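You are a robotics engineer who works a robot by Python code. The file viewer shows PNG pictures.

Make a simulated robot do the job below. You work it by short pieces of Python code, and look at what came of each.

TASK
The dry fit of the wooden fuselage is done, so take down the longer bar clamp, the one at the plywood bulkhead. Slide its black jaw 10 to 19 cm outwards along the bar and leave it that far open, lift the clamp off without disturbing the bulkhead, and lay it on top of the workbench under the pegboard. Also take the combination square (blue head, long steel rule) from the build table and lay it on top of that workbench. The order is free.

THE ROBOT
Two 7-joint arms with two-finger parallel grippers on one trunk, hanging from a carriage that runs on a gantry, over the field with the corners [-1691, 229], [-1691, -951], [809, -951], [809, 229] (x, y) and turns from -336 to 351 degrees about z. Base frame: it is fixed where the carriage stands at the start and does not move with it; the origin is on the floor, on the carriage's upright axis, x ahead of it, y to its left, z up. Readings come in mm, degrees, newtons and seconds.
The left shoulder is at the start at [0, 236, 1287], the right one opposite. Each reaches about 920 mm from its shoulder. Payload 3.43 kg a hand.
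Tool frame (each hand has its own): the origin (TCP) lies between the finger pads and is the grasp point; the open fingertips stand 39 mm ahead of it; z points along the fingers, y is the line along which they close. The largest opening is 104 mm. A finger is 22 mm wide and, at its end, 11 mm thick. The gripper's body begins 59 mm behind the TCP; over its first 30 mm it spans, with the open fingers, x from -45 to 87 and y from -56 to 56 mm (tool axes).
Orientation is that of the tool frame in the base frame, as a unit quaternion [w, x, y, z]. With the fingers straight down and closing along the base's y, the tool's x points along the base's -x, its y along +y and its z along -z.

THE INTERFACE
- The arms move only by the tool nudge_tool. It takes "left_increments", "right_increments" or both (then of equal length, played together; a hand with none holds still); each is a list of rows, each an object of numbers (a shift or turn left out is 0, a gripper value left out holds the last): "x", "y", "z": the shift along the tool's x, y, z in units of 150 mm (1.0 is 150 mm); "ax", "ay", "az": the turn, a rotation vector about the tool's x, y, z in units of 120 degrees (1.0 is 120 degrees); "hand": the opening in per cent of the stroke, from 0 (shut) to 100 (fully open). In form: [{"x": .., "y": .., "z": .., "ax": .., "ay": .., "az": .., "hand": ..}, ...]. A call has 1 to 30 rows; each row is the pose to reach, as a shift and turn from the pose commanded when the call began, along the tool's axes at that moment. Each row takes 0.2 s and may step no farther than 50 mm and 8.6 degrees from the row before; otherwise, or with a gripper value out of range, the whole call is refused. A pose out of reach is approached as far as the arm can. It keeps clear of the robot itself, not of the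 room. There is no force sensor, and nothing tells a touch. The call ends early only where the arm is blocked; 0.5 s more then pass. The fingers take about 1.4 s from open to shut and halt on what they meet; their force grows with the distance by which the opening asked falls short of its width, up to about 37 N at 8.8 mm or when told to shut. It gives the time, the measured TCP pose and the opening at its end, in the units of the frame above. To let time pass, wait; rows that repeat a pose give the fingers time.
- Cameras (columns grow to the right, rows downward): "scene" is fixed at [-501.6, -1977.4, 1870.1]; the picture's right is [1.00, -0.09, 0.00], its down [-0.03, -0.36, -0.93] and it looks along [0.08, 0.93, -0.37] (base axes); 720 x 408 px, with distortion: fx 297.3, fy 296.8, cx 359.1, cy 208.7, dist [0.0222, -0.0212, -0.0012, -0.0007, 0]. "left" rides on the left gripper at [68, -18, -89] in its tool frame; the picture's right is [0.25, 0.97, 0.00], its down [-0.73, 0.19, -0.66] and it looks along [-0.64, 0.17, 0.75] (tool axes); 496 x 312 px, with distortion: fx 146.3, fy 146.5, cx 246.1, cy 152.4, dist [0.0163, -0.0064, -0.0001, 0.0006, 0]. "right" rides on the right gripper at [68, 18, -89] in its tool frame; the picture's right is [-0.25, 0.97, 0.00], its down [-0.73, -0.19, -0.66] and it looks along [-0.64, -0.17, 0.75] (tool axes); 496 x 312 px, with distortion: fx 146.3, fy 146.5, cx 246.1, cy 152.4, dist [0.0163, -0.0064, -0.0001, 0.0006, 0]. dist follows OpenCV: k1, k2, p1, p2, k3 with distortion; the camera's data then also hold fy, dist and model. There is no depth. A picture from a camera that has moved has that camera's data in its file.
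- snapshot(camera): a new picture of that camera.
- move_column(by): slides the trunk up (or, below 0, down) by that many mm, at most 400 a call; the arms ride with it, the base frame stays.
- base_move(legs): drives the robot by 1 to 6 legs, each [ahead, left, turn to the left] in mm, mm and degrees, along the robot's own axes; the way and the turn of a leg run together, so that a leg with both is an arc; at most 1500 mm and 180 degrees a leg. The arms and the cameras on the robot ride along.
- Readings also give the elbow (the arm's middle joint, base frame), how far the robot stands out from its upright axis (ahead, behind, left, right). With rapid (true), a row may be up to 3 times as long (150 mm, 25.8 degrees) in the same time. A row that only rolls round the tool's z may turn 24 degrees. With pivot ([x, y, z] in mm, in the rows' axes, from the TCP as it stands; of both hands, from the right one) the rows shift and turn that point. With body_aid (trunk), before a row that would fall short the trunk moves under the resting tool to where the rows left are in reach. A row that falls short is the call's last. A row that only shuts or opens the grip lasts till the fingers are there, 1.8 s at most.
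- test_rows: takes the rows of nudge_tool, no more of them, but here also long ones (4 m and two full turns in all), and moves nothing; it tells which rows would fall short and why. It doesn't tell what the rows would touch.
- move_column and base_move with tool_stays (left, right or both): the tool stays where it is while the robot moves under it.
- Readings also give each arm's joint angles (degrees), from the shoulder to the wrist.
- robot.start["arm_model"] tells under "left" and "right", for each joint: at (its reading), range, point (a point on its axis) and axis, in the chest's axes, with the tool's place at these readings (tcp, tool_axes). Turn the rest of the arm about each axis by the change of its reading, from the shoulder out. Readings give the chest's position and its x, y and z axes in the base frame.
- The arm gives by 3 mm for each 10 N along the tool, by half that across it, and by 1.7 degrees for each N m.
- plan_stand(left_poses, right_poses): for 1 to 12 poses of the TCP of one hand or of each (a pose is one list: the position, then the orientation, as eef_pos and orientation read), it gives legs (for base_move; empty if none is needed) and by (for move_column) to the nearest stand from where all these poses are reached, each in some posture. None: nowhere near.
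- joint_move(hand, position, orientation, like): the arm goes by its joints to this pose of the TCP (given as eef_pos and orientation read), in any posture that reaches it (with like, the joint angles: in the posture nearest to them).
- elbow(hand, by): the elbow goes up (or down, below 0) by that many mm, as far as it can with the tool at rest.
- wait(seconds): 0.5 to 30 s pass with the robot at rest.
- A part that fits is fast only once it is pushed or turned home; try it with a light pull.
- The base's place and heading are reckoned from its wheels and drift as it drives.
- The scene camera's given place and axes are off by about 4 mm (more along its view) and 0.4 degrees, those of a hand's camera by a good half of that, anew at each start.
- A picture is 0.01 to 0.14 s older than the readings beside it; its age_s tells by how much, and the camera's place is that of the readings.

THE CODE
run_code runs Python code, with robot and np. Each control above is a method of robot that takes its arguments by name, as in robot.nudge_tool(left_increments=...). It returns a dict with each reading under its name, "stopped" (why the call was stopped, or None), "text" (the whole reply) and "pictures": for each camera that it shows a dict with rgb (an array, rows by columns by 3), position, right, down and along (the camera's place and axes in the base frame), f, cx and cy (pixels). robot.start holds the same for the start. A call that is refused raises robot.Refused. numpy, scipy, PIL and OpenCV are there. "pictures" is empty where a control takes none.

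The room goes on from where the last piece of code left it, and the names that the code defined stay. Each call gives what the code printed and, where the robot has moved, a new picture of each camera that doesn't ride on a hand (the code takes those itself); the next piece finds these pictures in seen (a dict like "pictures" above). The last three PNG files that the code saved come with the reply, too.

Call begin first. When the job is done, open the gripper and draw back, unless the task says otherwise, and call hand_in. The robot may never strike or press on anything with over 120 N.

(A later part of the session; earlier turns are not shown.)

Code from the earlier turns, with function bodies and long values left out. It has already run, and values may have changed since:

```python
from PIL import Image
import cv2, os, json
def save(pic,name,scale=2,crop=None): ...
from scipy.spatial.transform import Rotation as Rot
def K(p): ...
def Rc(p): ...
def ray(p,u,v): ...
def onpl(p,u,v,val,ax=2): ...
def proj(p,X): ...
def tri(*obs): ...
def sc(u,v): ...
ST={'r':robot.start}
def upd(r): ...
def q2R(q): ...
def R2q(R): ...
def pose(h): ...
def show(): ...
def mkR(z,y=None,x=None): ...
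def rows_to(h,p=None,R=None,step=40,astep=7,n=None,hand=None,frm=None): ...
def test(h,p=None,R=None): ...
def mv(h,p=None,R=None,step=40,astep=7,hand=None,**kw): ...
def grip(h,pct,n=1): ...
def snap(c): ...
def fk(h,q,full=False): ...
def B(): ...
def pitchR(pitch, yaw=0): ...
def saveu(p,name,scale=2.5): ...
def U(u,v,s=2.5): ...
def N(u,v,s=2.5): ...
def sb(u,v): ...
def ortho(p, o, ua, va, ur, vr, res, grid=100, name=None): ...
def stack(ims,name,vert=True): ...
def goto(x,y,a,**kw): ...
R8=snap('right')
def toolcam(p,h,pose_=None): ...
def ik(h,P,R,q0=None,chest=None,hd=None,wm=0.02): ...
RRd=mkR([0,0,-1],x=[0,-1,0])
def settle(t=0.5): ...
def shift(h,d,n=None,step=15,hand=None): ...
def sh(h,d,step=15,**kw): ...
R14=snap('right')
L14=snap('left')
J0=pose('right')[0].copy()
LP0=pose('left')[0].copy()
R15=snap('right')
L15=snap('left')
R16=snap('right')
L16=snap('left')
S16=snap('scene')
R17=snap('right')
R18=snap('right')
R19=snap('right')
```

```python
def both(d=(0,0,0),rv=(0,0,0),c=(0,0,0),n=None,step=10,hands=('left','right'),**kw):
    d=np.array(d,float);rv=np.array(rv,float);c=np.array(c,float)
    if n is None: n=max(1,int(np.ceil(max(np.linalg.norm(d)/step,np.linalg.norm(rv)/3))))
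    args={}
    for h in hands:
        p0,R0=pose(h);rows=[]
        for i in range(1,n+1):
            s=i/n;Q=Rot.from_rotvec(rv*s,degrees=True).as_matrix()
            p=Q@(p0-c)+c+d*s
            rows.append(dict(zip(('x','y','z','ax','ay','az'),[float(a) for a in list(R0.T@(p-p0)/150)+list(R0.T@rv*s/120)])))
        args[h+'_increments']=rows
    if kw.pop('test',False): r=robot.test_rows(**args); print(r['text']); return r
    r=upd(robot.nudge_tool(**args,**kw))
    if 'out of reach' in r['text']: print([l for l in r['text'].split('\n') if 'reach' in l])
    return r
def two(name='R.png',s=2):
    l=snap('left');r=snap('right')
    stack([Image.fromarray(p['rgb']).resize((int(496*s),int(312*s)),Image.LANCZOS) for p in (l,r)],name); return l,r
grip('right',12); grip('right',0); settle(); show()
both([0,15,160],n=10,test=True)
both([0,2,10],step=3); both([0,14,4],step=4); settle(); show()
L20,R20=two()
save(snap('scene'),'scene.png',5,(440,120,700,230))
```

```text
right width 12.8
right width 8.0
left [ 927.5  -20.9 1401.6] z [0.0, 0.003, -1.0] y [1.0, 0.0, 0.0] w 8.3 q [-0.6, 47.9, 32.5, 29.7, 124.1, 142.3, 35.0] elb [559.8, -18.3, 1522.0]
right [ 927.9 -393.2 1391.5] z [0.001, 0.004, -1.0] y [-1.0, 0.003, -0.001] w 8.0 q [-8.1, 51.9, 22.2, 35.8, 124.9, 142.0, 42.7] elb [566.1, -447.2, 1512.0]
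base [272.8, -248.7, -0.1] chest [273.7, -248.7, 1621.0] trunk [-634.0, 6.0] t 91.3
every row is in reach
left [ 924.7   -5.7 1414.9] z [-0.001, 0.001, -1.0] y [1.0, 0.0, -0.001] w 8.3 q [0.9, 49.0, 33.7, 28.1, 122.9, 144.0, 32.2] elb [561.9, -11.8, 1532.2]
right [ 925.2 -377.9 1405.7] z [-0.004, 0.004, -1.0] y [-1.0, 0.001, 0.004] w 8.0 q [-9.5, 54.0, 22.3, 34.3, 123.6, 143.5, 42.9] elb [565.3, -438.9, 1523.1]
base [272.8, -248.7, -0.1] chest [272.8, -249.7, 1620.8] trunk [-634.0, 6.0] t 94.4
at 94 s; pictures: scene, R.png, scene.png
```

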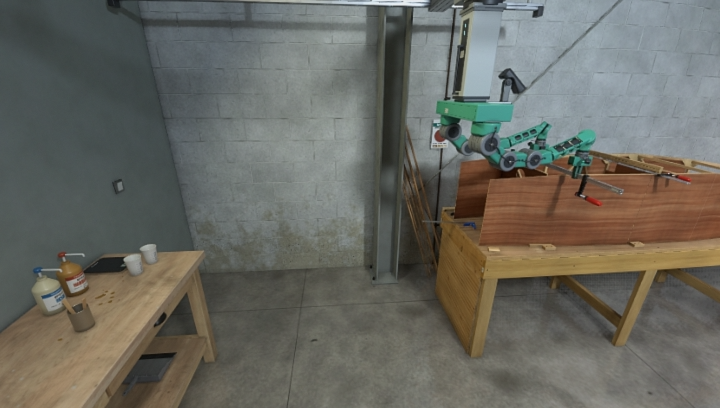

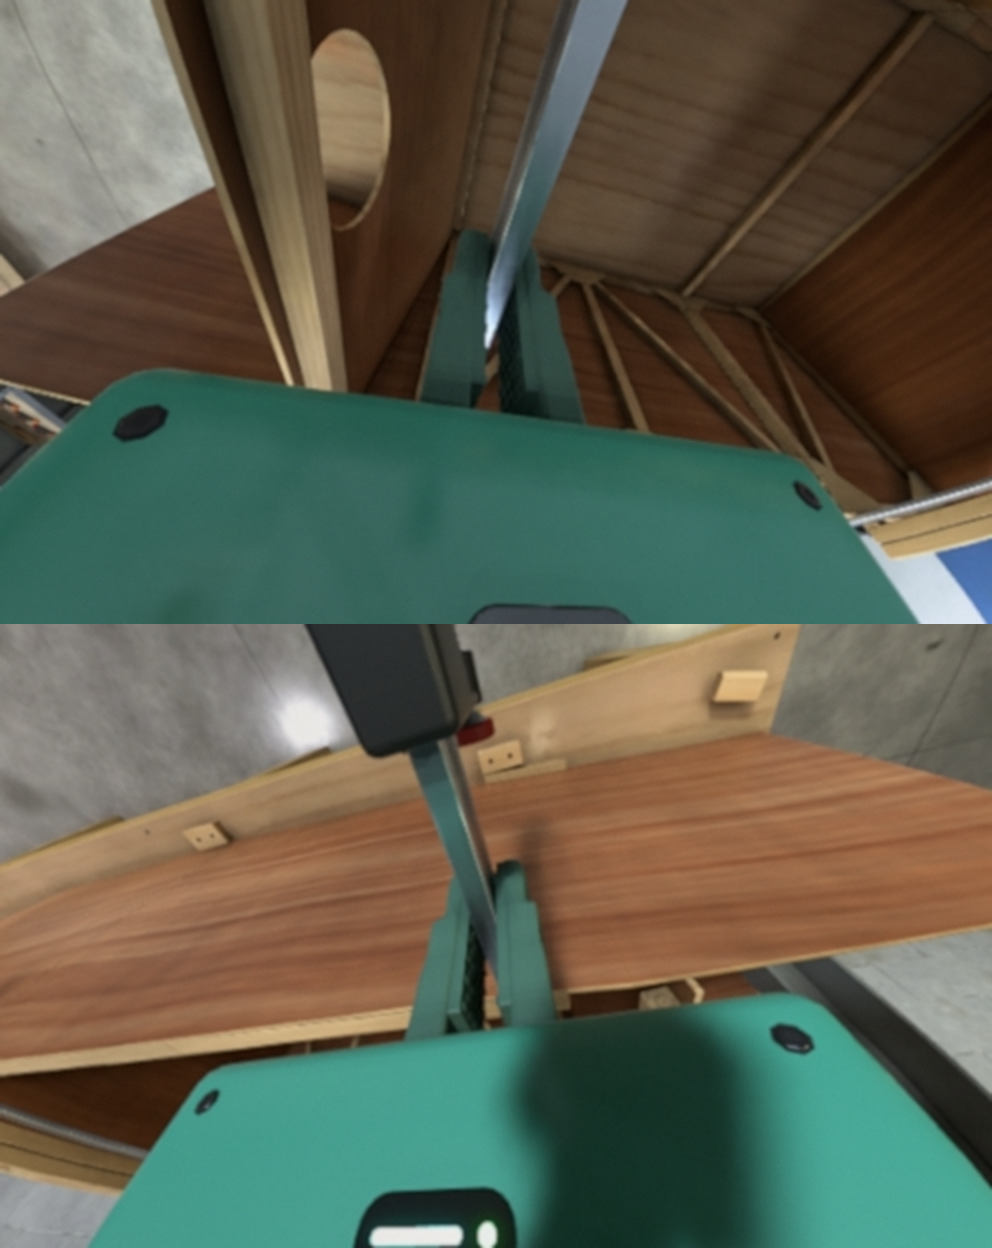

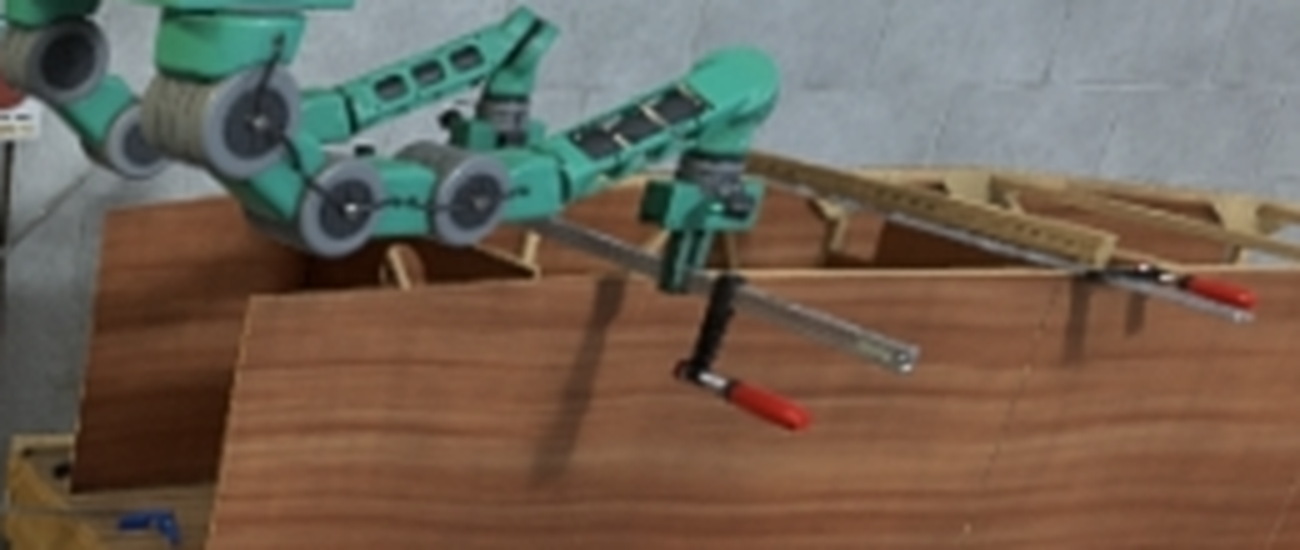

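```python
both([0,12,40],step=6); settle(); show()
both([0,0,105],step=8); settle(); show()
L21,R21=two()
S21=snap('scene'); save(S21,'scene.png',5,(440,100,700,210))
```

```text
left [ 927.     5.7 1455. ] z [-0.001, 0.001, -1.0] y [1.0, 0.003, -0.001] w 8.3 q [2.0, 53.0, 36.2, 23.7, 119.3, 148.4, 27.7] elb [565.7, -5.7, 1559.9]
right [ 925.3 -364.7 1443.9] z [-0.003, 0.003, -1.0] y [-1.0, -0.001, 0.003] w 8.0 q [-10.5, 58.6, 23.5, 30.4, 120.5, 147.5, 40.6] elb [569.9, -431.5, 1551.4]
base [272.8, -248.7, -0.1] chest [272.8, -249.7, 1620.8] trunk [-634.0, 6.0] t 96.7
left [ 924.9    7.1 1559.6] z [-0.0, 0.003, -1.0] y [1.0, 0.001, 0.0] w 8.3 q [1.9, 69.9, 35.8, 10.3, 112.2, 156.7, 20.7] elb [572.6, -4.2, 1644.6]
right [ 926.  -365.9 1550.7] z [-0.004, 0.004, -1.0] y [-1.0, -0.0, 0.004] w 8.0 q [-10.5, 73.6, 24.9, 17.3, 113.2, 156.2, 33.3] elb [579.8, -429.4, 1635.1]
base [272.8, -248.7, -0.1] chest [272.8, -249.7, 1620.8] trunk [-634.0, 6.0] t 100.5
at 101 s; pictures: scene, R.png, scene.png
```

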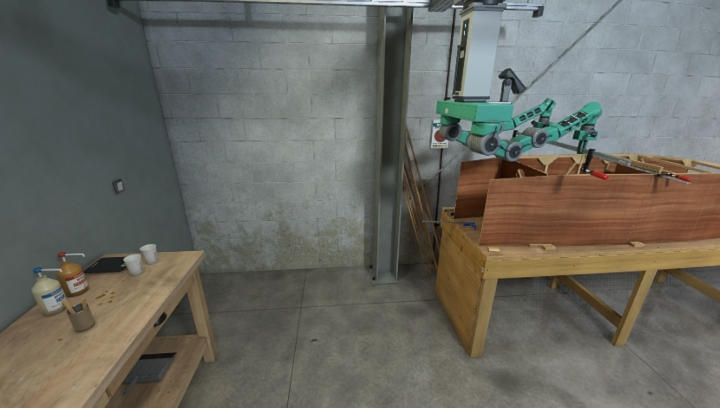

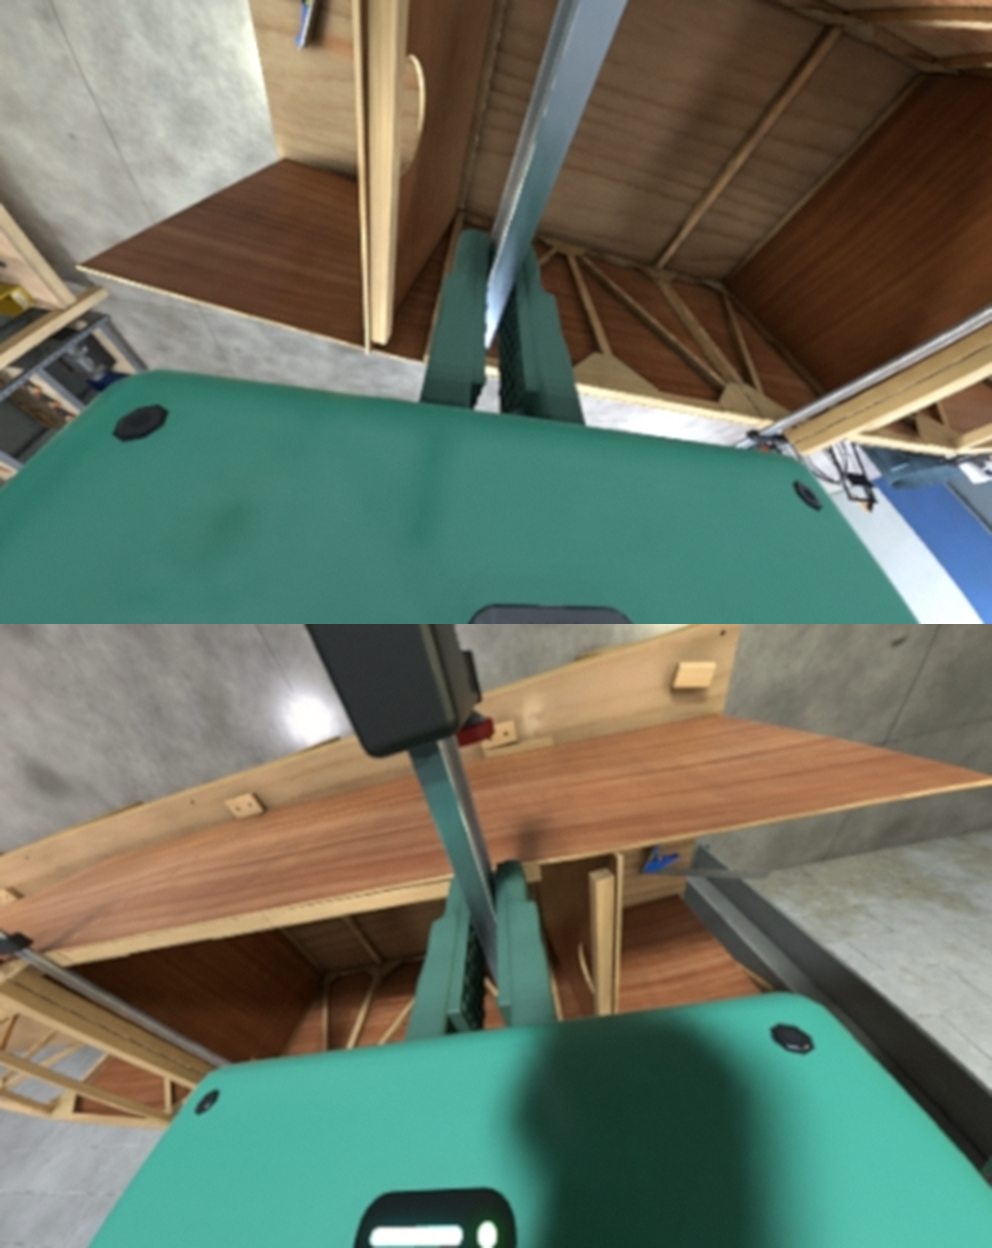

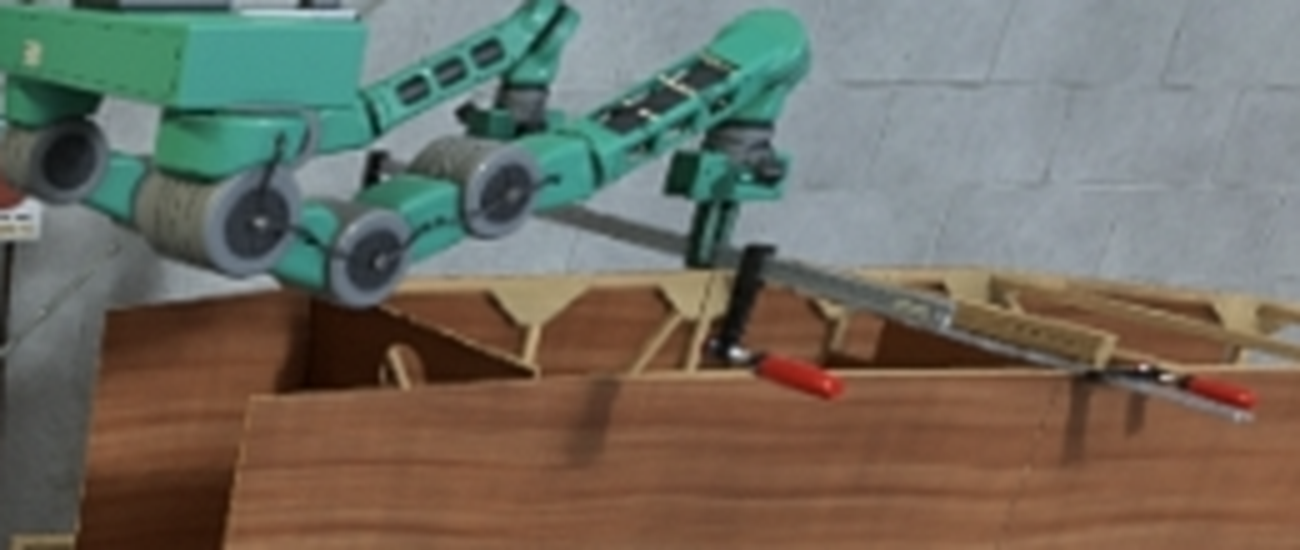

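```python
r=upd(robot.base_move(legs=[[-250,0,0]])); show()
r=upd(robot.base_move(legs=[[-400,0,0],[-100,-450,0]])); settle(); show()
L22,R22=two()
S22=snap('scene'); save(S22,'scene.png',4,(290,80,620,260))
```

```text
left [ 675.2    8.9 1561. ] z [-0.003, 0.003, -1.0] y [1.0, 0.003, -0.003] w 8.3 q [1.9, 69.9, 35.7, 10.3, 112.2, 156.7, 20.7] elb [323.4, -3.1, 1645.7]
right [ 677.5 -363.8 1550. ] z [-0.004, 0.007, -1.0] y [-1.0, -0.004, 0.004] w 8.0 q [-10.5, 73.6, 24.9, 17.3, 113.2, 156.2, 33.3] elb [327.6, -427.9, 1636.8]
base [23.1, -250.5, 0.2] chest [23.8, -248.5, 1621.3] trunk [-634.0, 6.0] t 102.6
left [ 181.1 -437.7 1559.3] z [-0.001, 0.001, -1.0] y [1.0, 0.006, -0.001] w 8.3 q [1.9, 69.8, 35.9, 10.3, 112.3, 156.7, 20.7] elb [-170.8, -449.5, 1642.5]
right [ 181.9 -811.6 1549.6] z [-0.003, 0.006, -1.0] y [-1.0, -0.004, 0.003] w 8.0 q [-10.5, 73.6, 24.9, 17.3, 113.1, 156.2, 33.3] elb [-164.6, -878.1, 1636.0]
base [-467.7, -697.2, 0.1] chest [-470.1, -697.0, 1621.5] trunk [-634.0, 6.0] t 108.1
at 108 s; pictures: scene, R.png, scene.png
```

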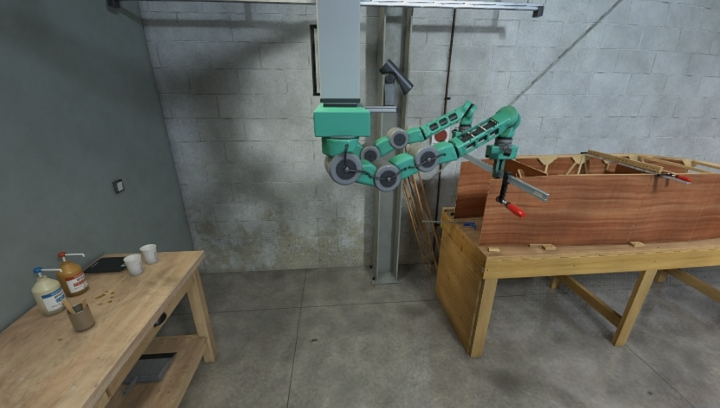

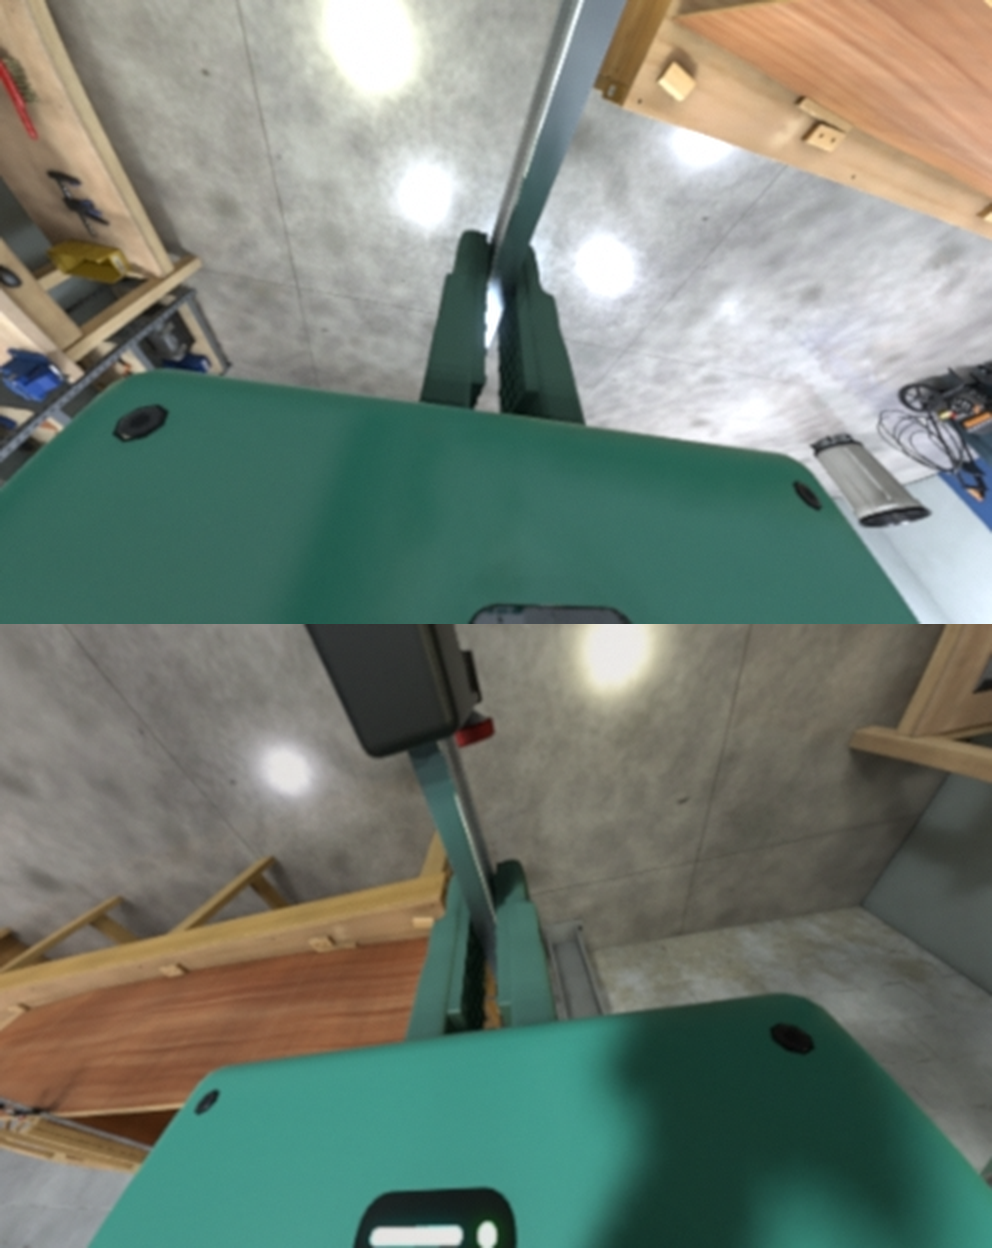

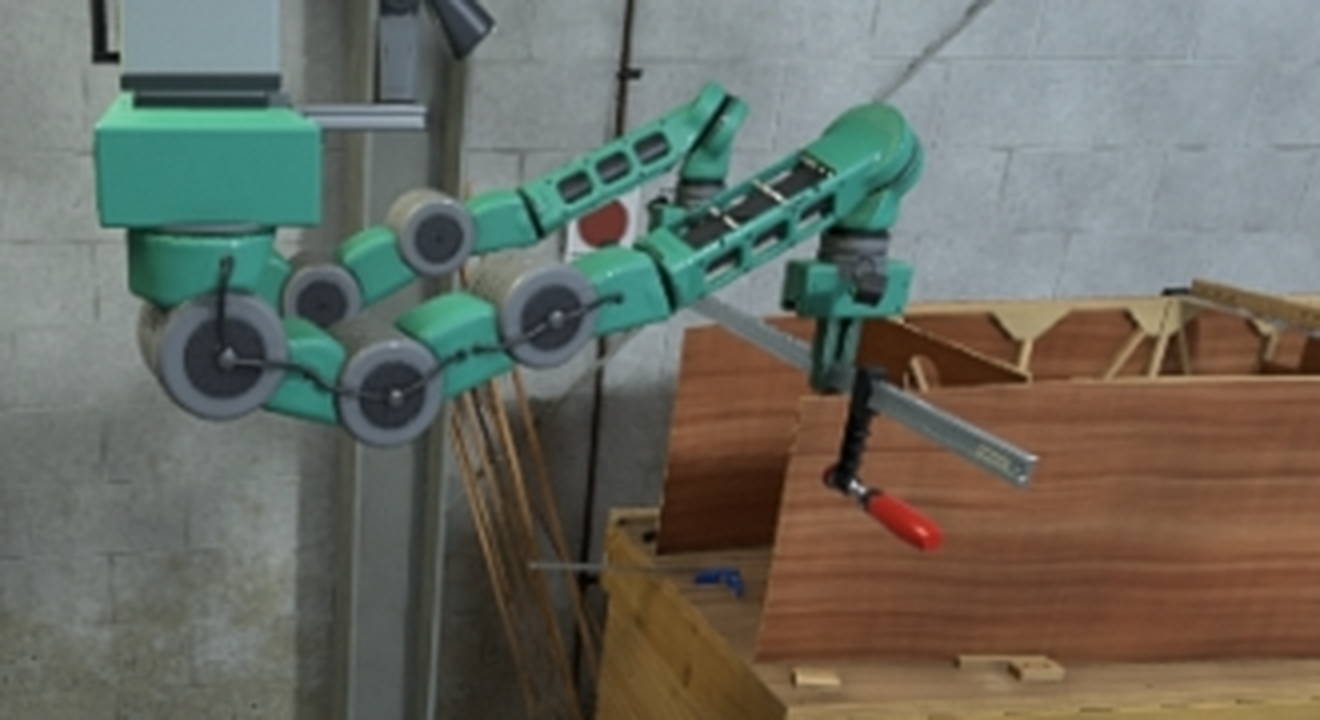

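```python
both([0,0,-80],step=10)
r=upd(robot.base_move(legs=[[0,0,-90]])); settle(); show()
S23=snap('scene'); 
pl,pr=pose('left')[0],pose('right')[0]; e=(pl-pr); e[2]=0; e/=np.linalg.norm(e)
ortho(S23,[pl[0],pl[1],pl[2]],e,[0,0,-1],(-760,360),(-220,200),0.8,grid=50,name='map.png')
```

```text
left [ -198.3 -1345.3  1481.2] z [0.002, 0.002, -1.0] y [0.022, -1.0, -0.002] w 8.3 q [2.1, 57.7, 35.5, 21.0, 116.5, 151.9, 24.7] elb [-217.4, -986.1, 1577.1]
right [ -569.6 -1352.4  1473.1] z [0.004, 0.002, -1.0] y [-0.02, 1.0, 0.002] w 8.0 q [-10.6, 62.4, 26.3, 24.2, 119.4, 148.8, 39.7] elb [-642.7, -999.8, 1575.7]
base [-468.2, -699.5, -89.1] chest [-468.3, -696.2, 1617.2] trunk [-629.0, 11.0] t 115.5
at 116 s; pictures: scene, map.png
```

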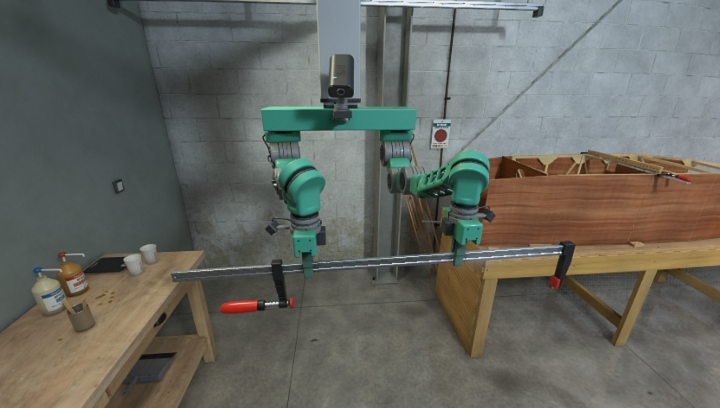

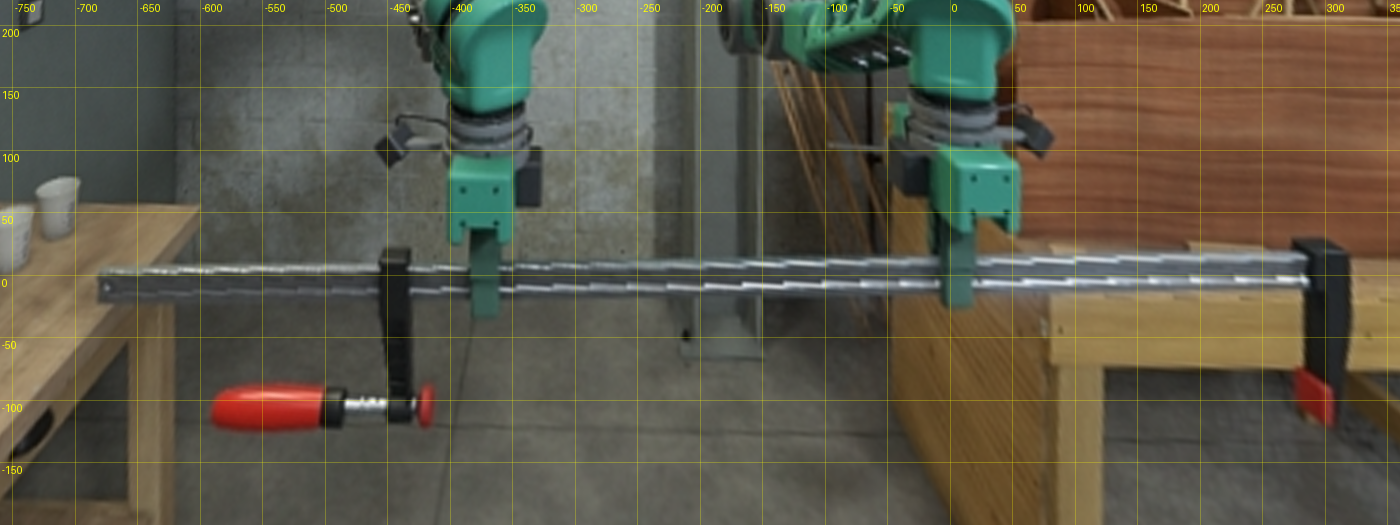

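```python
def HR(h,pitch): # robot heading 180; pitch 0 = fingers down, 90 = level, pointing at the wall; camera outboard
    z=[-np.sin(np.radians(pitch)),0,-np.cos(np.radians(pitch))]
    return mkR(z,x=[0,-1,0] if h=='left' else [0,1,0])
for bx in (-850,-900,-950):
  for cz in (1250,1350):
    print('bx',bx,'cz',cz)
    ch=[bx,-900,cz]
    for h,y in (('left',-1135),):
        q=[0,40,30,40,120,140,30]
        for nm,P,pt in [('stand',[-1425,y,997],0),('up',[-1400,y,1080],0),('p45',[-1330,y,1060],45),('pre',[-1335,y,997],90),('grasp',[-1397,y,997],90),('r60',[-1430,y,995],60),('r30',[-1480,y,965],30),('flat',[-1530,y,920],0)]:
            q,e,pts=ik(h,P,HR(h,pt),q0=q,chest=ch,hd=180)
            print('  ',nm,q,e,'j3',pts[2][[0,2]],'j4',pts[3][[0,2]])
```

```text
bx -850 cz 1250
   stand [ -0.1  15.9  68.4  26.1 123.9 142.9  34. ] 0.0 j3 [-894.2 1094.5] j4 [-1058.9  1115.7]
   up [ -0.1  15.7  83.4  17.9 109.6 159.8  19.7] 0.0 j3 [-893.7 1094.4] j4 [-1047.4  1157. ]
   p45 [ -0.2 -14.2  34.2 118.6 141.9 114.6  52.2] 0.0 j3 [-810.5 1093.3] j4 [-901.1  954.1]
   pre [ -0.3 -66.   67.1  90.6 163.2   2.  105.8] 0.5 j3 [-702.3 1184.3] j4 [-743.1 1023.3]
   grasp [ -0.2 -59.9  82.1  68.  132.2   0.3 137.6] 0.1 j3 [-710.1 1169. ] j4 [-805.9 1033.4]
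   r60 [ -0.1  -5.5  17.  110.  159.8  72.3  70.1] 0.0 j3 [-834.5 1089.1] j4 [-903.3  938. ]
   r30 [ -0.1  24.8   6.1  91.  143.3 112.2  53.4] 0.0 j3 [-917.9 1103.3] j4 [-1033.1   983.8]
   flat [ -0.1  60.9   1.1  34.6 139.6 119.1  49.7] 0.0 j3 [-991.2 1171.4] j4 [-1151.6  1128.5]
bx -850 cz 1350
   stand [ -0.1  13.2  52.8  37.3 133.1 129.9  43.2] 0.0 j3 [-886.9 1192.6] j4 [-1049.9  1161.2]
   up [ -0.1   6.5  73.6  30.4 123.8 143.   33.9] 0.0 j3 [-868.2 1189.4] j4 [-1034.   1198.3]
   p45 [ -0.2 -19.   21.6 120.5 151.9  93.4  62.2] 0.0 j3 [-797.5 1197.1] j4 [-842.5 1037.3]
   pre [  0.  -20.7  -9.3 119.3 156.6  -0.8 113.8] 0.8 j3 [-792.9 1198.8] j4 [-744.5 1040. ]
   grasp [ -0.2 -21.   12.8  98.4 131.3   0.2 138.6] 0.0 j3 [-791.9 1199.2] j4 [-805.9 1033.7]
   r60 [ -0.4   2.8 -10.  115.1 164.   55.9  76.1] 1.5 j3 [-857.8 1188.6] j4 [-874.5 1023.4]
   r30 [ -0.1  19.5   4.5  84.7 151.7  94.2  61.8] 0.0 j3 [-904.  1197.7] j4 [-1004.1  1065.2]
   flat [ -0.1  72.2 -13.   18.8 152.7  91.7  62.8] 4.7 j3 [-1003.9  1300.6] j4 [-1162.1  1250.2]
bx -900 cz 1250
   stand [ -0.1  -0.4  79.7  34.2 118.2 150.   28.2] 0.0 j3 [-898.9 1088.4] j4 [-1064.8  1095.4]
   up [ -0.1  -2.5  95.   27.7 105.7 164.   15.8] 9.2 j3 [-893.  1088.5] j4 [-1052.9  1133.2]
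   p45 [ -0.2 -28.4  41.6 124.4 142.7 113.2  53. ] 0.0 j3 [-823.1 1107.8] j4 [-896.6  959. ]
   pre [ -0.5 -66.   49.6 108.8 164.    2.9 104.6] 0.6 j3 [-752.3 1184.3] j4 [-742.8 1018.5]
   grasp [ -0.3 -66.   71.5  85.6 156.3   1.4 113. ] 0.5 j3 [-752.3 1184.3] j4 [-805.3 1026.9]
   r60 [ -0.2 -16.9  21.7 116.8 159.7  72.4  70. ] 0.0 j3 [-852.9 1095.4] j4 [-903.7  937.3]
   r30 [ -0.1  16.2   7.7 101.7 140.4 117.6  50.5] 0.0 j3 [-945.  1094.8] j4 [-1044.7   962. ]
   flat [ -0.1  34.8  30.7  37.8 133.1 129.9  43.2] 0.0 j3 [-992.2 1117.2] j4 [-1154.9  1084.3]
bx -900 cz 1350
   stand [ -0.1  -3.6  67.3  41.3 131.2 132.7  41.3] 0.0 j3 [-889.9 1188.7] j4 [-1051.5  1150.6]
   up [ -0.1  -8.8  80.6  42.2 117.2 151.2  27.3] 0.0 j3 [-875.4 1190.3] j4 [-1040.7  1175.5]
   p45 [ -0.2 -32.6  27.7 126.  153.   90.7  63.3] 0.0 j3 [-812.9 1213.9] j4 [-836.4 1049.5]
   pre [  0.5 -29.2 -10.3 125.7 164.   -4.4 108.2] 2.0 j3 [-821.2 1208.9] j4 [-747.4 1060.2]
   grasp [ -0.1 -18.3  -9.8 118.  133.4  -0.1 136.7] 0.5 j3 [-849.3 1196.5] j4 [-806.1 1036.2]
   r60 [ -0.5  -6.3  -9.5 123.6 164.   55.9  76.1] 1.4 j3 [-882.3 1189.3] j4 [-874.5 1023.5]
   r30 [ -0.1  10.6   4.9  96.3 149.9  98.3  60. ] 0.0 j3 [-929.9 1191.2] j4 [-1009.3  1045.4]
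   flat [ -0.1  42.1   4.6  47.2 141.8 115.1  51.9] 0.0 j3 [-1008.3  1230.1] j4 [-1151.8  1146.4]
bx -950 cz 1250
   stand [ -0.1 -15.4  85.8  46.4 110.2 159.2  20.3] 0.0 j3 [-907.  1094.2] j4 [-1072.   1075.2]
   up [ -0.1 -23.3  95.   54.7 105.7 164.   15.8] 29.0 j3 [-886.  1101.6] j4 [-1051.3  1086.4]
   p45 [ -0.2 -41.1  43.7 133.1 144.  110.5  54.4] 0.0 j3 [-843.7 1128.2] j4 [-888.5  968.4]
   pre [ -0.5 -66.   32.2 124.7 144.2   1.1 125.2] 0.3 j3 [-802.3 1184.3] j4 [-743.5 1029. ]
   grasp [ -0.5 -66.   53.8 104.7 164.    2.9 104.5] 0.6 j3 [-802.3 1184.3] j4 [-804.7 1018.2]
   r60 [ -0.2 -28.1  24.4 124.2 160.1  71.1  70.5] 0.0 j3 [-873.8 1107.5] j4 [-900.7  943.6]
   r30 [ -0.1   5.3  13.6 109.1 138.3 121.3  48.4] 0.0 j3 [-965.  1089.1] j4 [-1053.    948.3]
   flat [ -0.1  14.8  55.8  34.1 131.6 132.2  41.6] 0.0 j3 [-991.2 1093.7] j4 [-1156.2  1075.4]
bx -950 cz 1350
   stand [ -0.1 -17.4  71.8  53.4 127.6 137.8  37.8] 0.0 j3 [-901.6 1195.8] j4 [-1055.   1132.2]
   up [ -0.1 -23.2  85.3  54.6 110.5 158.8  20.6] 0.0 j3 [-886.2 1201.5] j4 [-1046.7  1158.8]
   p45 [ -0.2 -45.   29.1 133.6 154.7  86.4  65.1] 0.0 j3 [-835.7 1235.7] j4 [-827.5 1069.9]
   pre [  1.5 -37.9 -11.2 131.  164.   -9.5 110.6] 3.6 j3 [-850.8 1222.4] j4 [-753.2 1088.1]
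   grasp [  0.4 -27.2  -9.9 124.2 164.   -3.4 107.7] 1.6 j3 [-876.2 1206.2] j4 [-808.5 1054.6]
   r60 [ -0.7 -15.6  -9.2 131.3 164.   54.4  77. ] 1.8 j3 [-906.6 1194.3] j4 [-872.9 1031.7]
   r30 [ -0.1   1.7   5.7 106.4 148.7 101.   58.9] 0.0 j3 [-954.9 1188.4] j4 [-1013.1  1033. ]
   flat [ -0.1  26.6  12.1  61.8 136.  125.2  46.1] 0.0 j3 [-1022.4  1205.5] j4 [-1152.9  1102.8]
at 116 s; pictures: none, as the robot has not moved
```

```python
a=ST['r']['robot x, y, heading'][2]
r=upd(robot.base_move(legs=[[0,0,-180-a]])); settle(); show()
r=goto(-850,-860,ST['r']['robot x, y, heading'][2]); settle(); show()
print(ST['r']['chest axes'])
L24,R24=two()
```

```text
left [-1121.9  -958.3  1481. ] z [0.004, -0.001, -1.0] y [-1.0, -0.006, -0.004] w 8.3 q [2.1, 57.9, 35.4, 20.8, 116.5, 151.9, 24.6] elb [-760.5, -948.5, 1577.2]
right [-1123.2  -586.2  1471.8] z [0.006, -0.003, -1.0] y [1.0, 0.006, 0.006] w 8.0 q [-10.7, 62.6, 26.2, 24.1, 119.3, 148.9, 39.7] elb [-771.4, -516.5, 1577.3]
base [-470.8, -699.4, -179.8] chest [-467.4, -696.8, 1616.0] trunk [-629.0, 11.0] t 120.1
left [-1505.8 -1117.   1480.7] z [0.003, 0.0, -1.0] y [-1.0, -0.006, -0.003] w 8.3 q [2.1, 57.9, 35.3, 20.9, 116.6, 151.9, 24.7] elb [-1150.1, -1104.3, 1576.2]
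right [-1508.   -744.7  1472.3] z [0.006, -0.003, -1.0] y [1.0, 0.006, 0.006] w 8.0 q [-10.6, 62.6, 26.2, 24.1, 119.3, 148.9, 39.7] elb [-1152.1, -674.8, 1577.1]
base [-852.3, -859.9, -179.9] chest [-851.8, -854.9, 1615.9] trunk [-629.0, 11.0] t 123.3
[[-1.0, -0.0029, -0.0016], [0.0029, -1.0, -0.0002], [-0.0016, -0.0003, 1.0]]
at 123 s; pictures: scene, R.png
```

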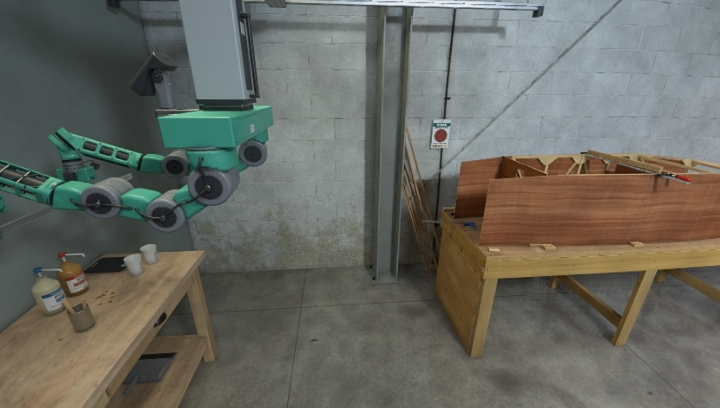

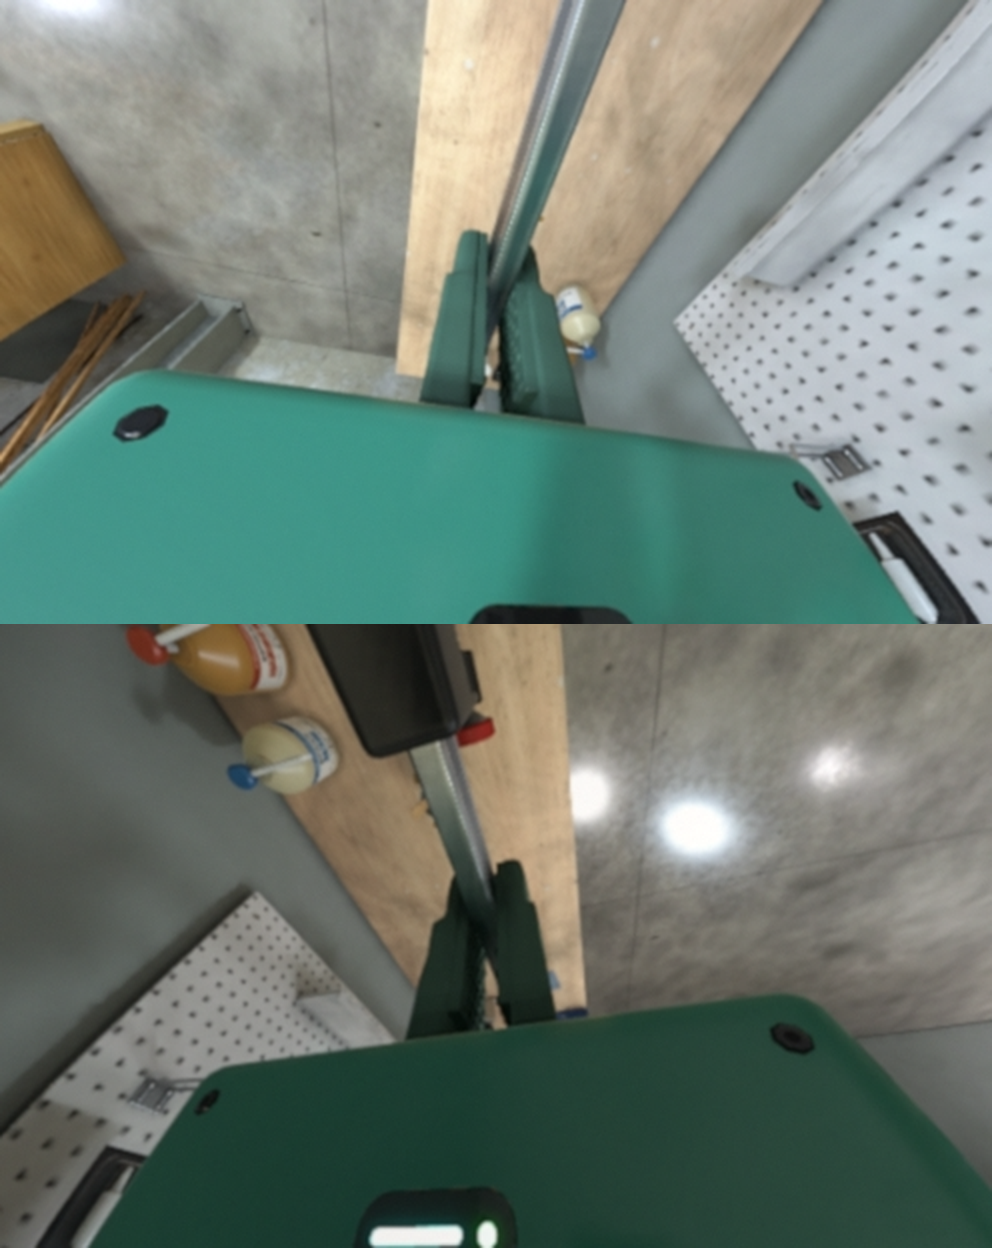

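```python
both([40,14,-80],step=12); both([38,14,-80],step=12); settle()
L25=snap('left');R25=snap('right')
r=upd(robot.move_column(by=-215)); settle(); show()
L26,R26=two()
stack([ortho(p,[0,0,880],[0,1,0],[1,0,0],(-1400,-350),(-1750,-1300),1.0,grid=50) for p in (L25,L26,R26)],'map.png')
```

```text
left [-1427.7 -1087.6  1104.7] z [0.004, -0.001, -1.0] y [-1.0, -0.008, -0.004] w 8.3 q [-0.5, 17.3, 50.1, 43.5, 122.6, 144.4, 33.4] elb [-1062.6, -1092.9, 1219.9]
right [-1429.7  -715.5  1097.3] z [0.006, -0.003, -1.0] y [1.0, 0.008, 0.006] w 8.0 q [-9.3, 22.8, 38.0, 50.7, 121.9, 145.7, 40.8] elb [-1070.8, -657.2, 1208.7]
base [-852.4, -860.0, -179.9] chest [-851.5, -856.0, 1405.0] trunk [-414.0, 226.0] t 132.4
at 132 s; pictures: scene, R.png, map.png
```

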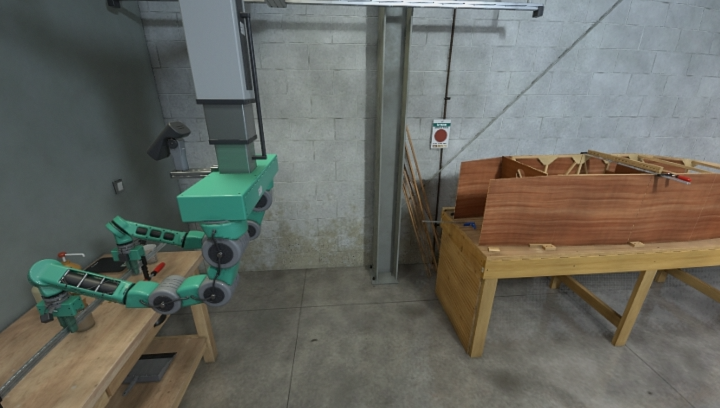

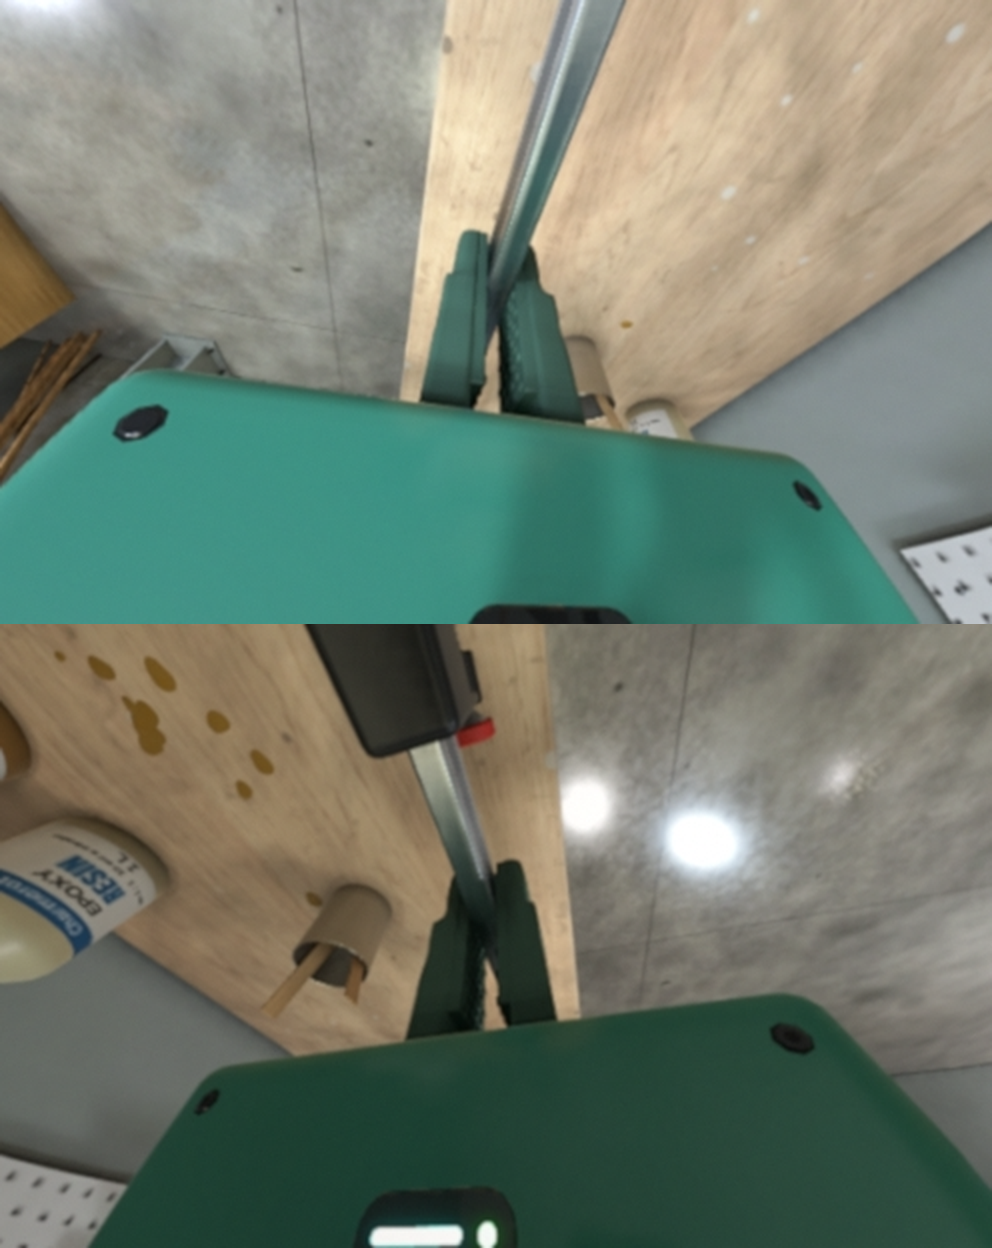

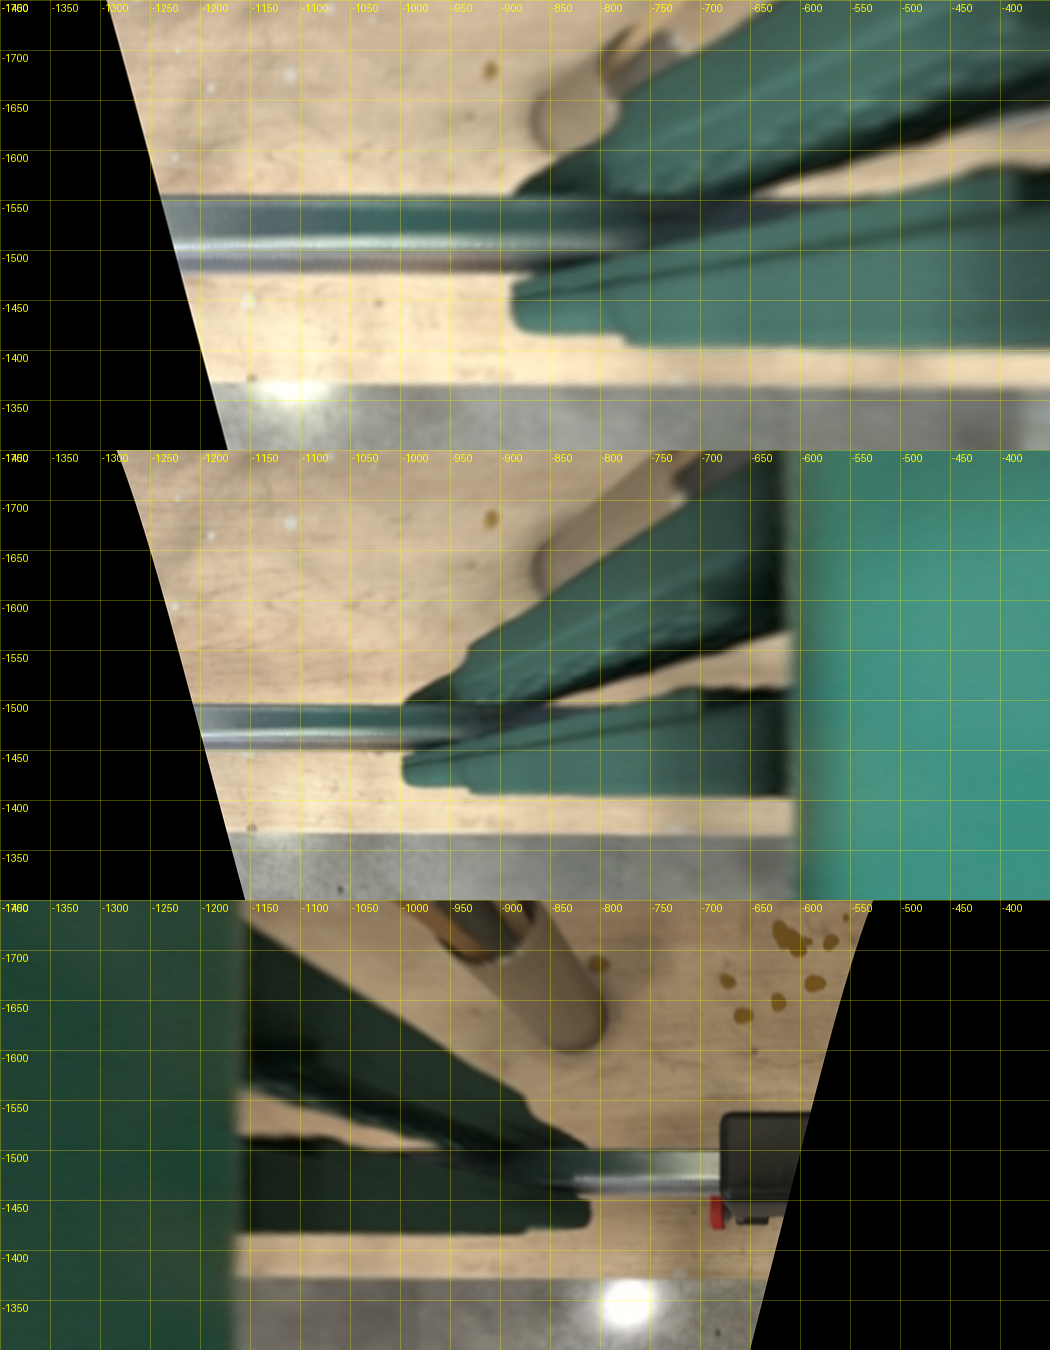

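```python
def zscan(p1,p2,yr,xr,zs):
    out=[]
    for z in zs:
        a,b=[cv2.cvtColor(np.array(ortho(p,[0,0,z],[0,1,0],[1,0,0],yr,xr,1.0,grid=0)),cv2.COLOR_RGB2HSV)[...,1].astype('f4') for p in (p1,p2)]
        a=cv2.GaussianBlur(a,(0,0),3)-cv2.GaussianBlur(a,(0,0),15); b=cv2.GaussianBlur(b,(0,0),3)-cv2.GaussianBlur(b,(0,0),15)
        out.append(float((a*b).sum()/np.sqrt((a*a).sum()*(b*b).sum())))
    print(zs[int(np.argmax(out))],[round(o,2) for o in out])
zs=np.arange(866,898,2)
zscan(L25,L26,(-1230,-885),(-1900,-1600),zs)
zscan(L24,L26,(-1230,-885),(-1900,-1700),zs)
zscan(R25,R26,(-740,-590),(-1780,-1600),zs)
Zb=880
save(snap('scene'),'scene.png',4,(0,200,280,408))
```

```text
882 [0.51, 0.58, 0.63, 0.68, 0.72, 0.75, 0.77, 0.79, 0.8, 0.79, 0.78, 0.75, 0.71, 0.66, 0.61, 0.55]
884 [0.05, 0.11, 0.18, 0.25, 0.31, 0.38, 0.44, 0.49, 0.52, 0.53, 0.51, 0.47, 0.42, 0.35, 0.27, 0.2]
880 [0.71, 0.76, 0.81, 0.84, 0.87, 0.9, 0.91, 0.92, 0.92, 0.91, 0.89, 0.87, 0.83, 0.79, 0.75, 0.7]
at 132 s; pictures: scene.png
```

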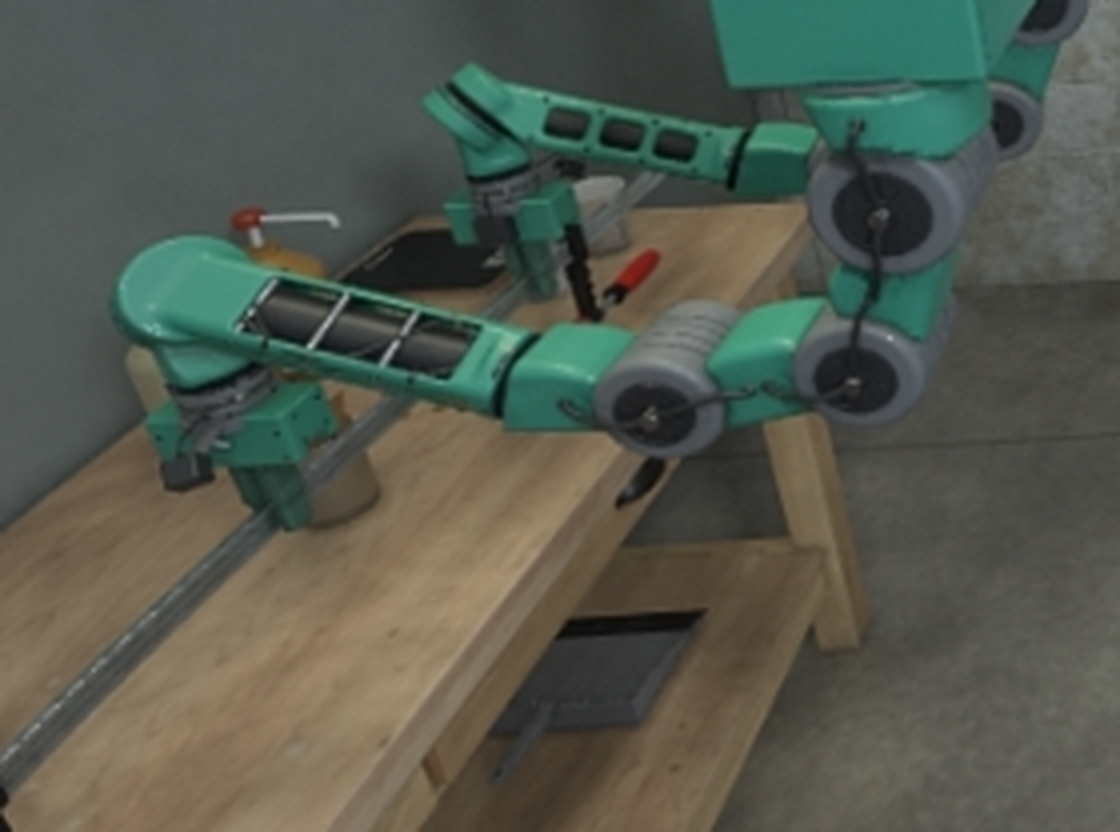

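```python
Lt=toolcam(L26,'left'); Rt=toolcam(R26,'right')
a=ortho(Lt,[11,0,0],[0,1,0],[0,0,1],(-40,40),(-50,60),0.12,grid=10)
b=ortho(Rt,[11,0,0],[0,1,0],[0,0,1],(-40,40),(-50,60),0.12,grid=10)
stack([a,b],'map.png',vert=False)
print(toolcam(R8,'right',(np.array([760.4,-450.9,1537.5]),mkR([0.344,0,-0.939],y=[0.002,1,0])))['position'])
```

```text
[ 68.6  17.  -89. ]
at 132 s; pictures: map.png
```

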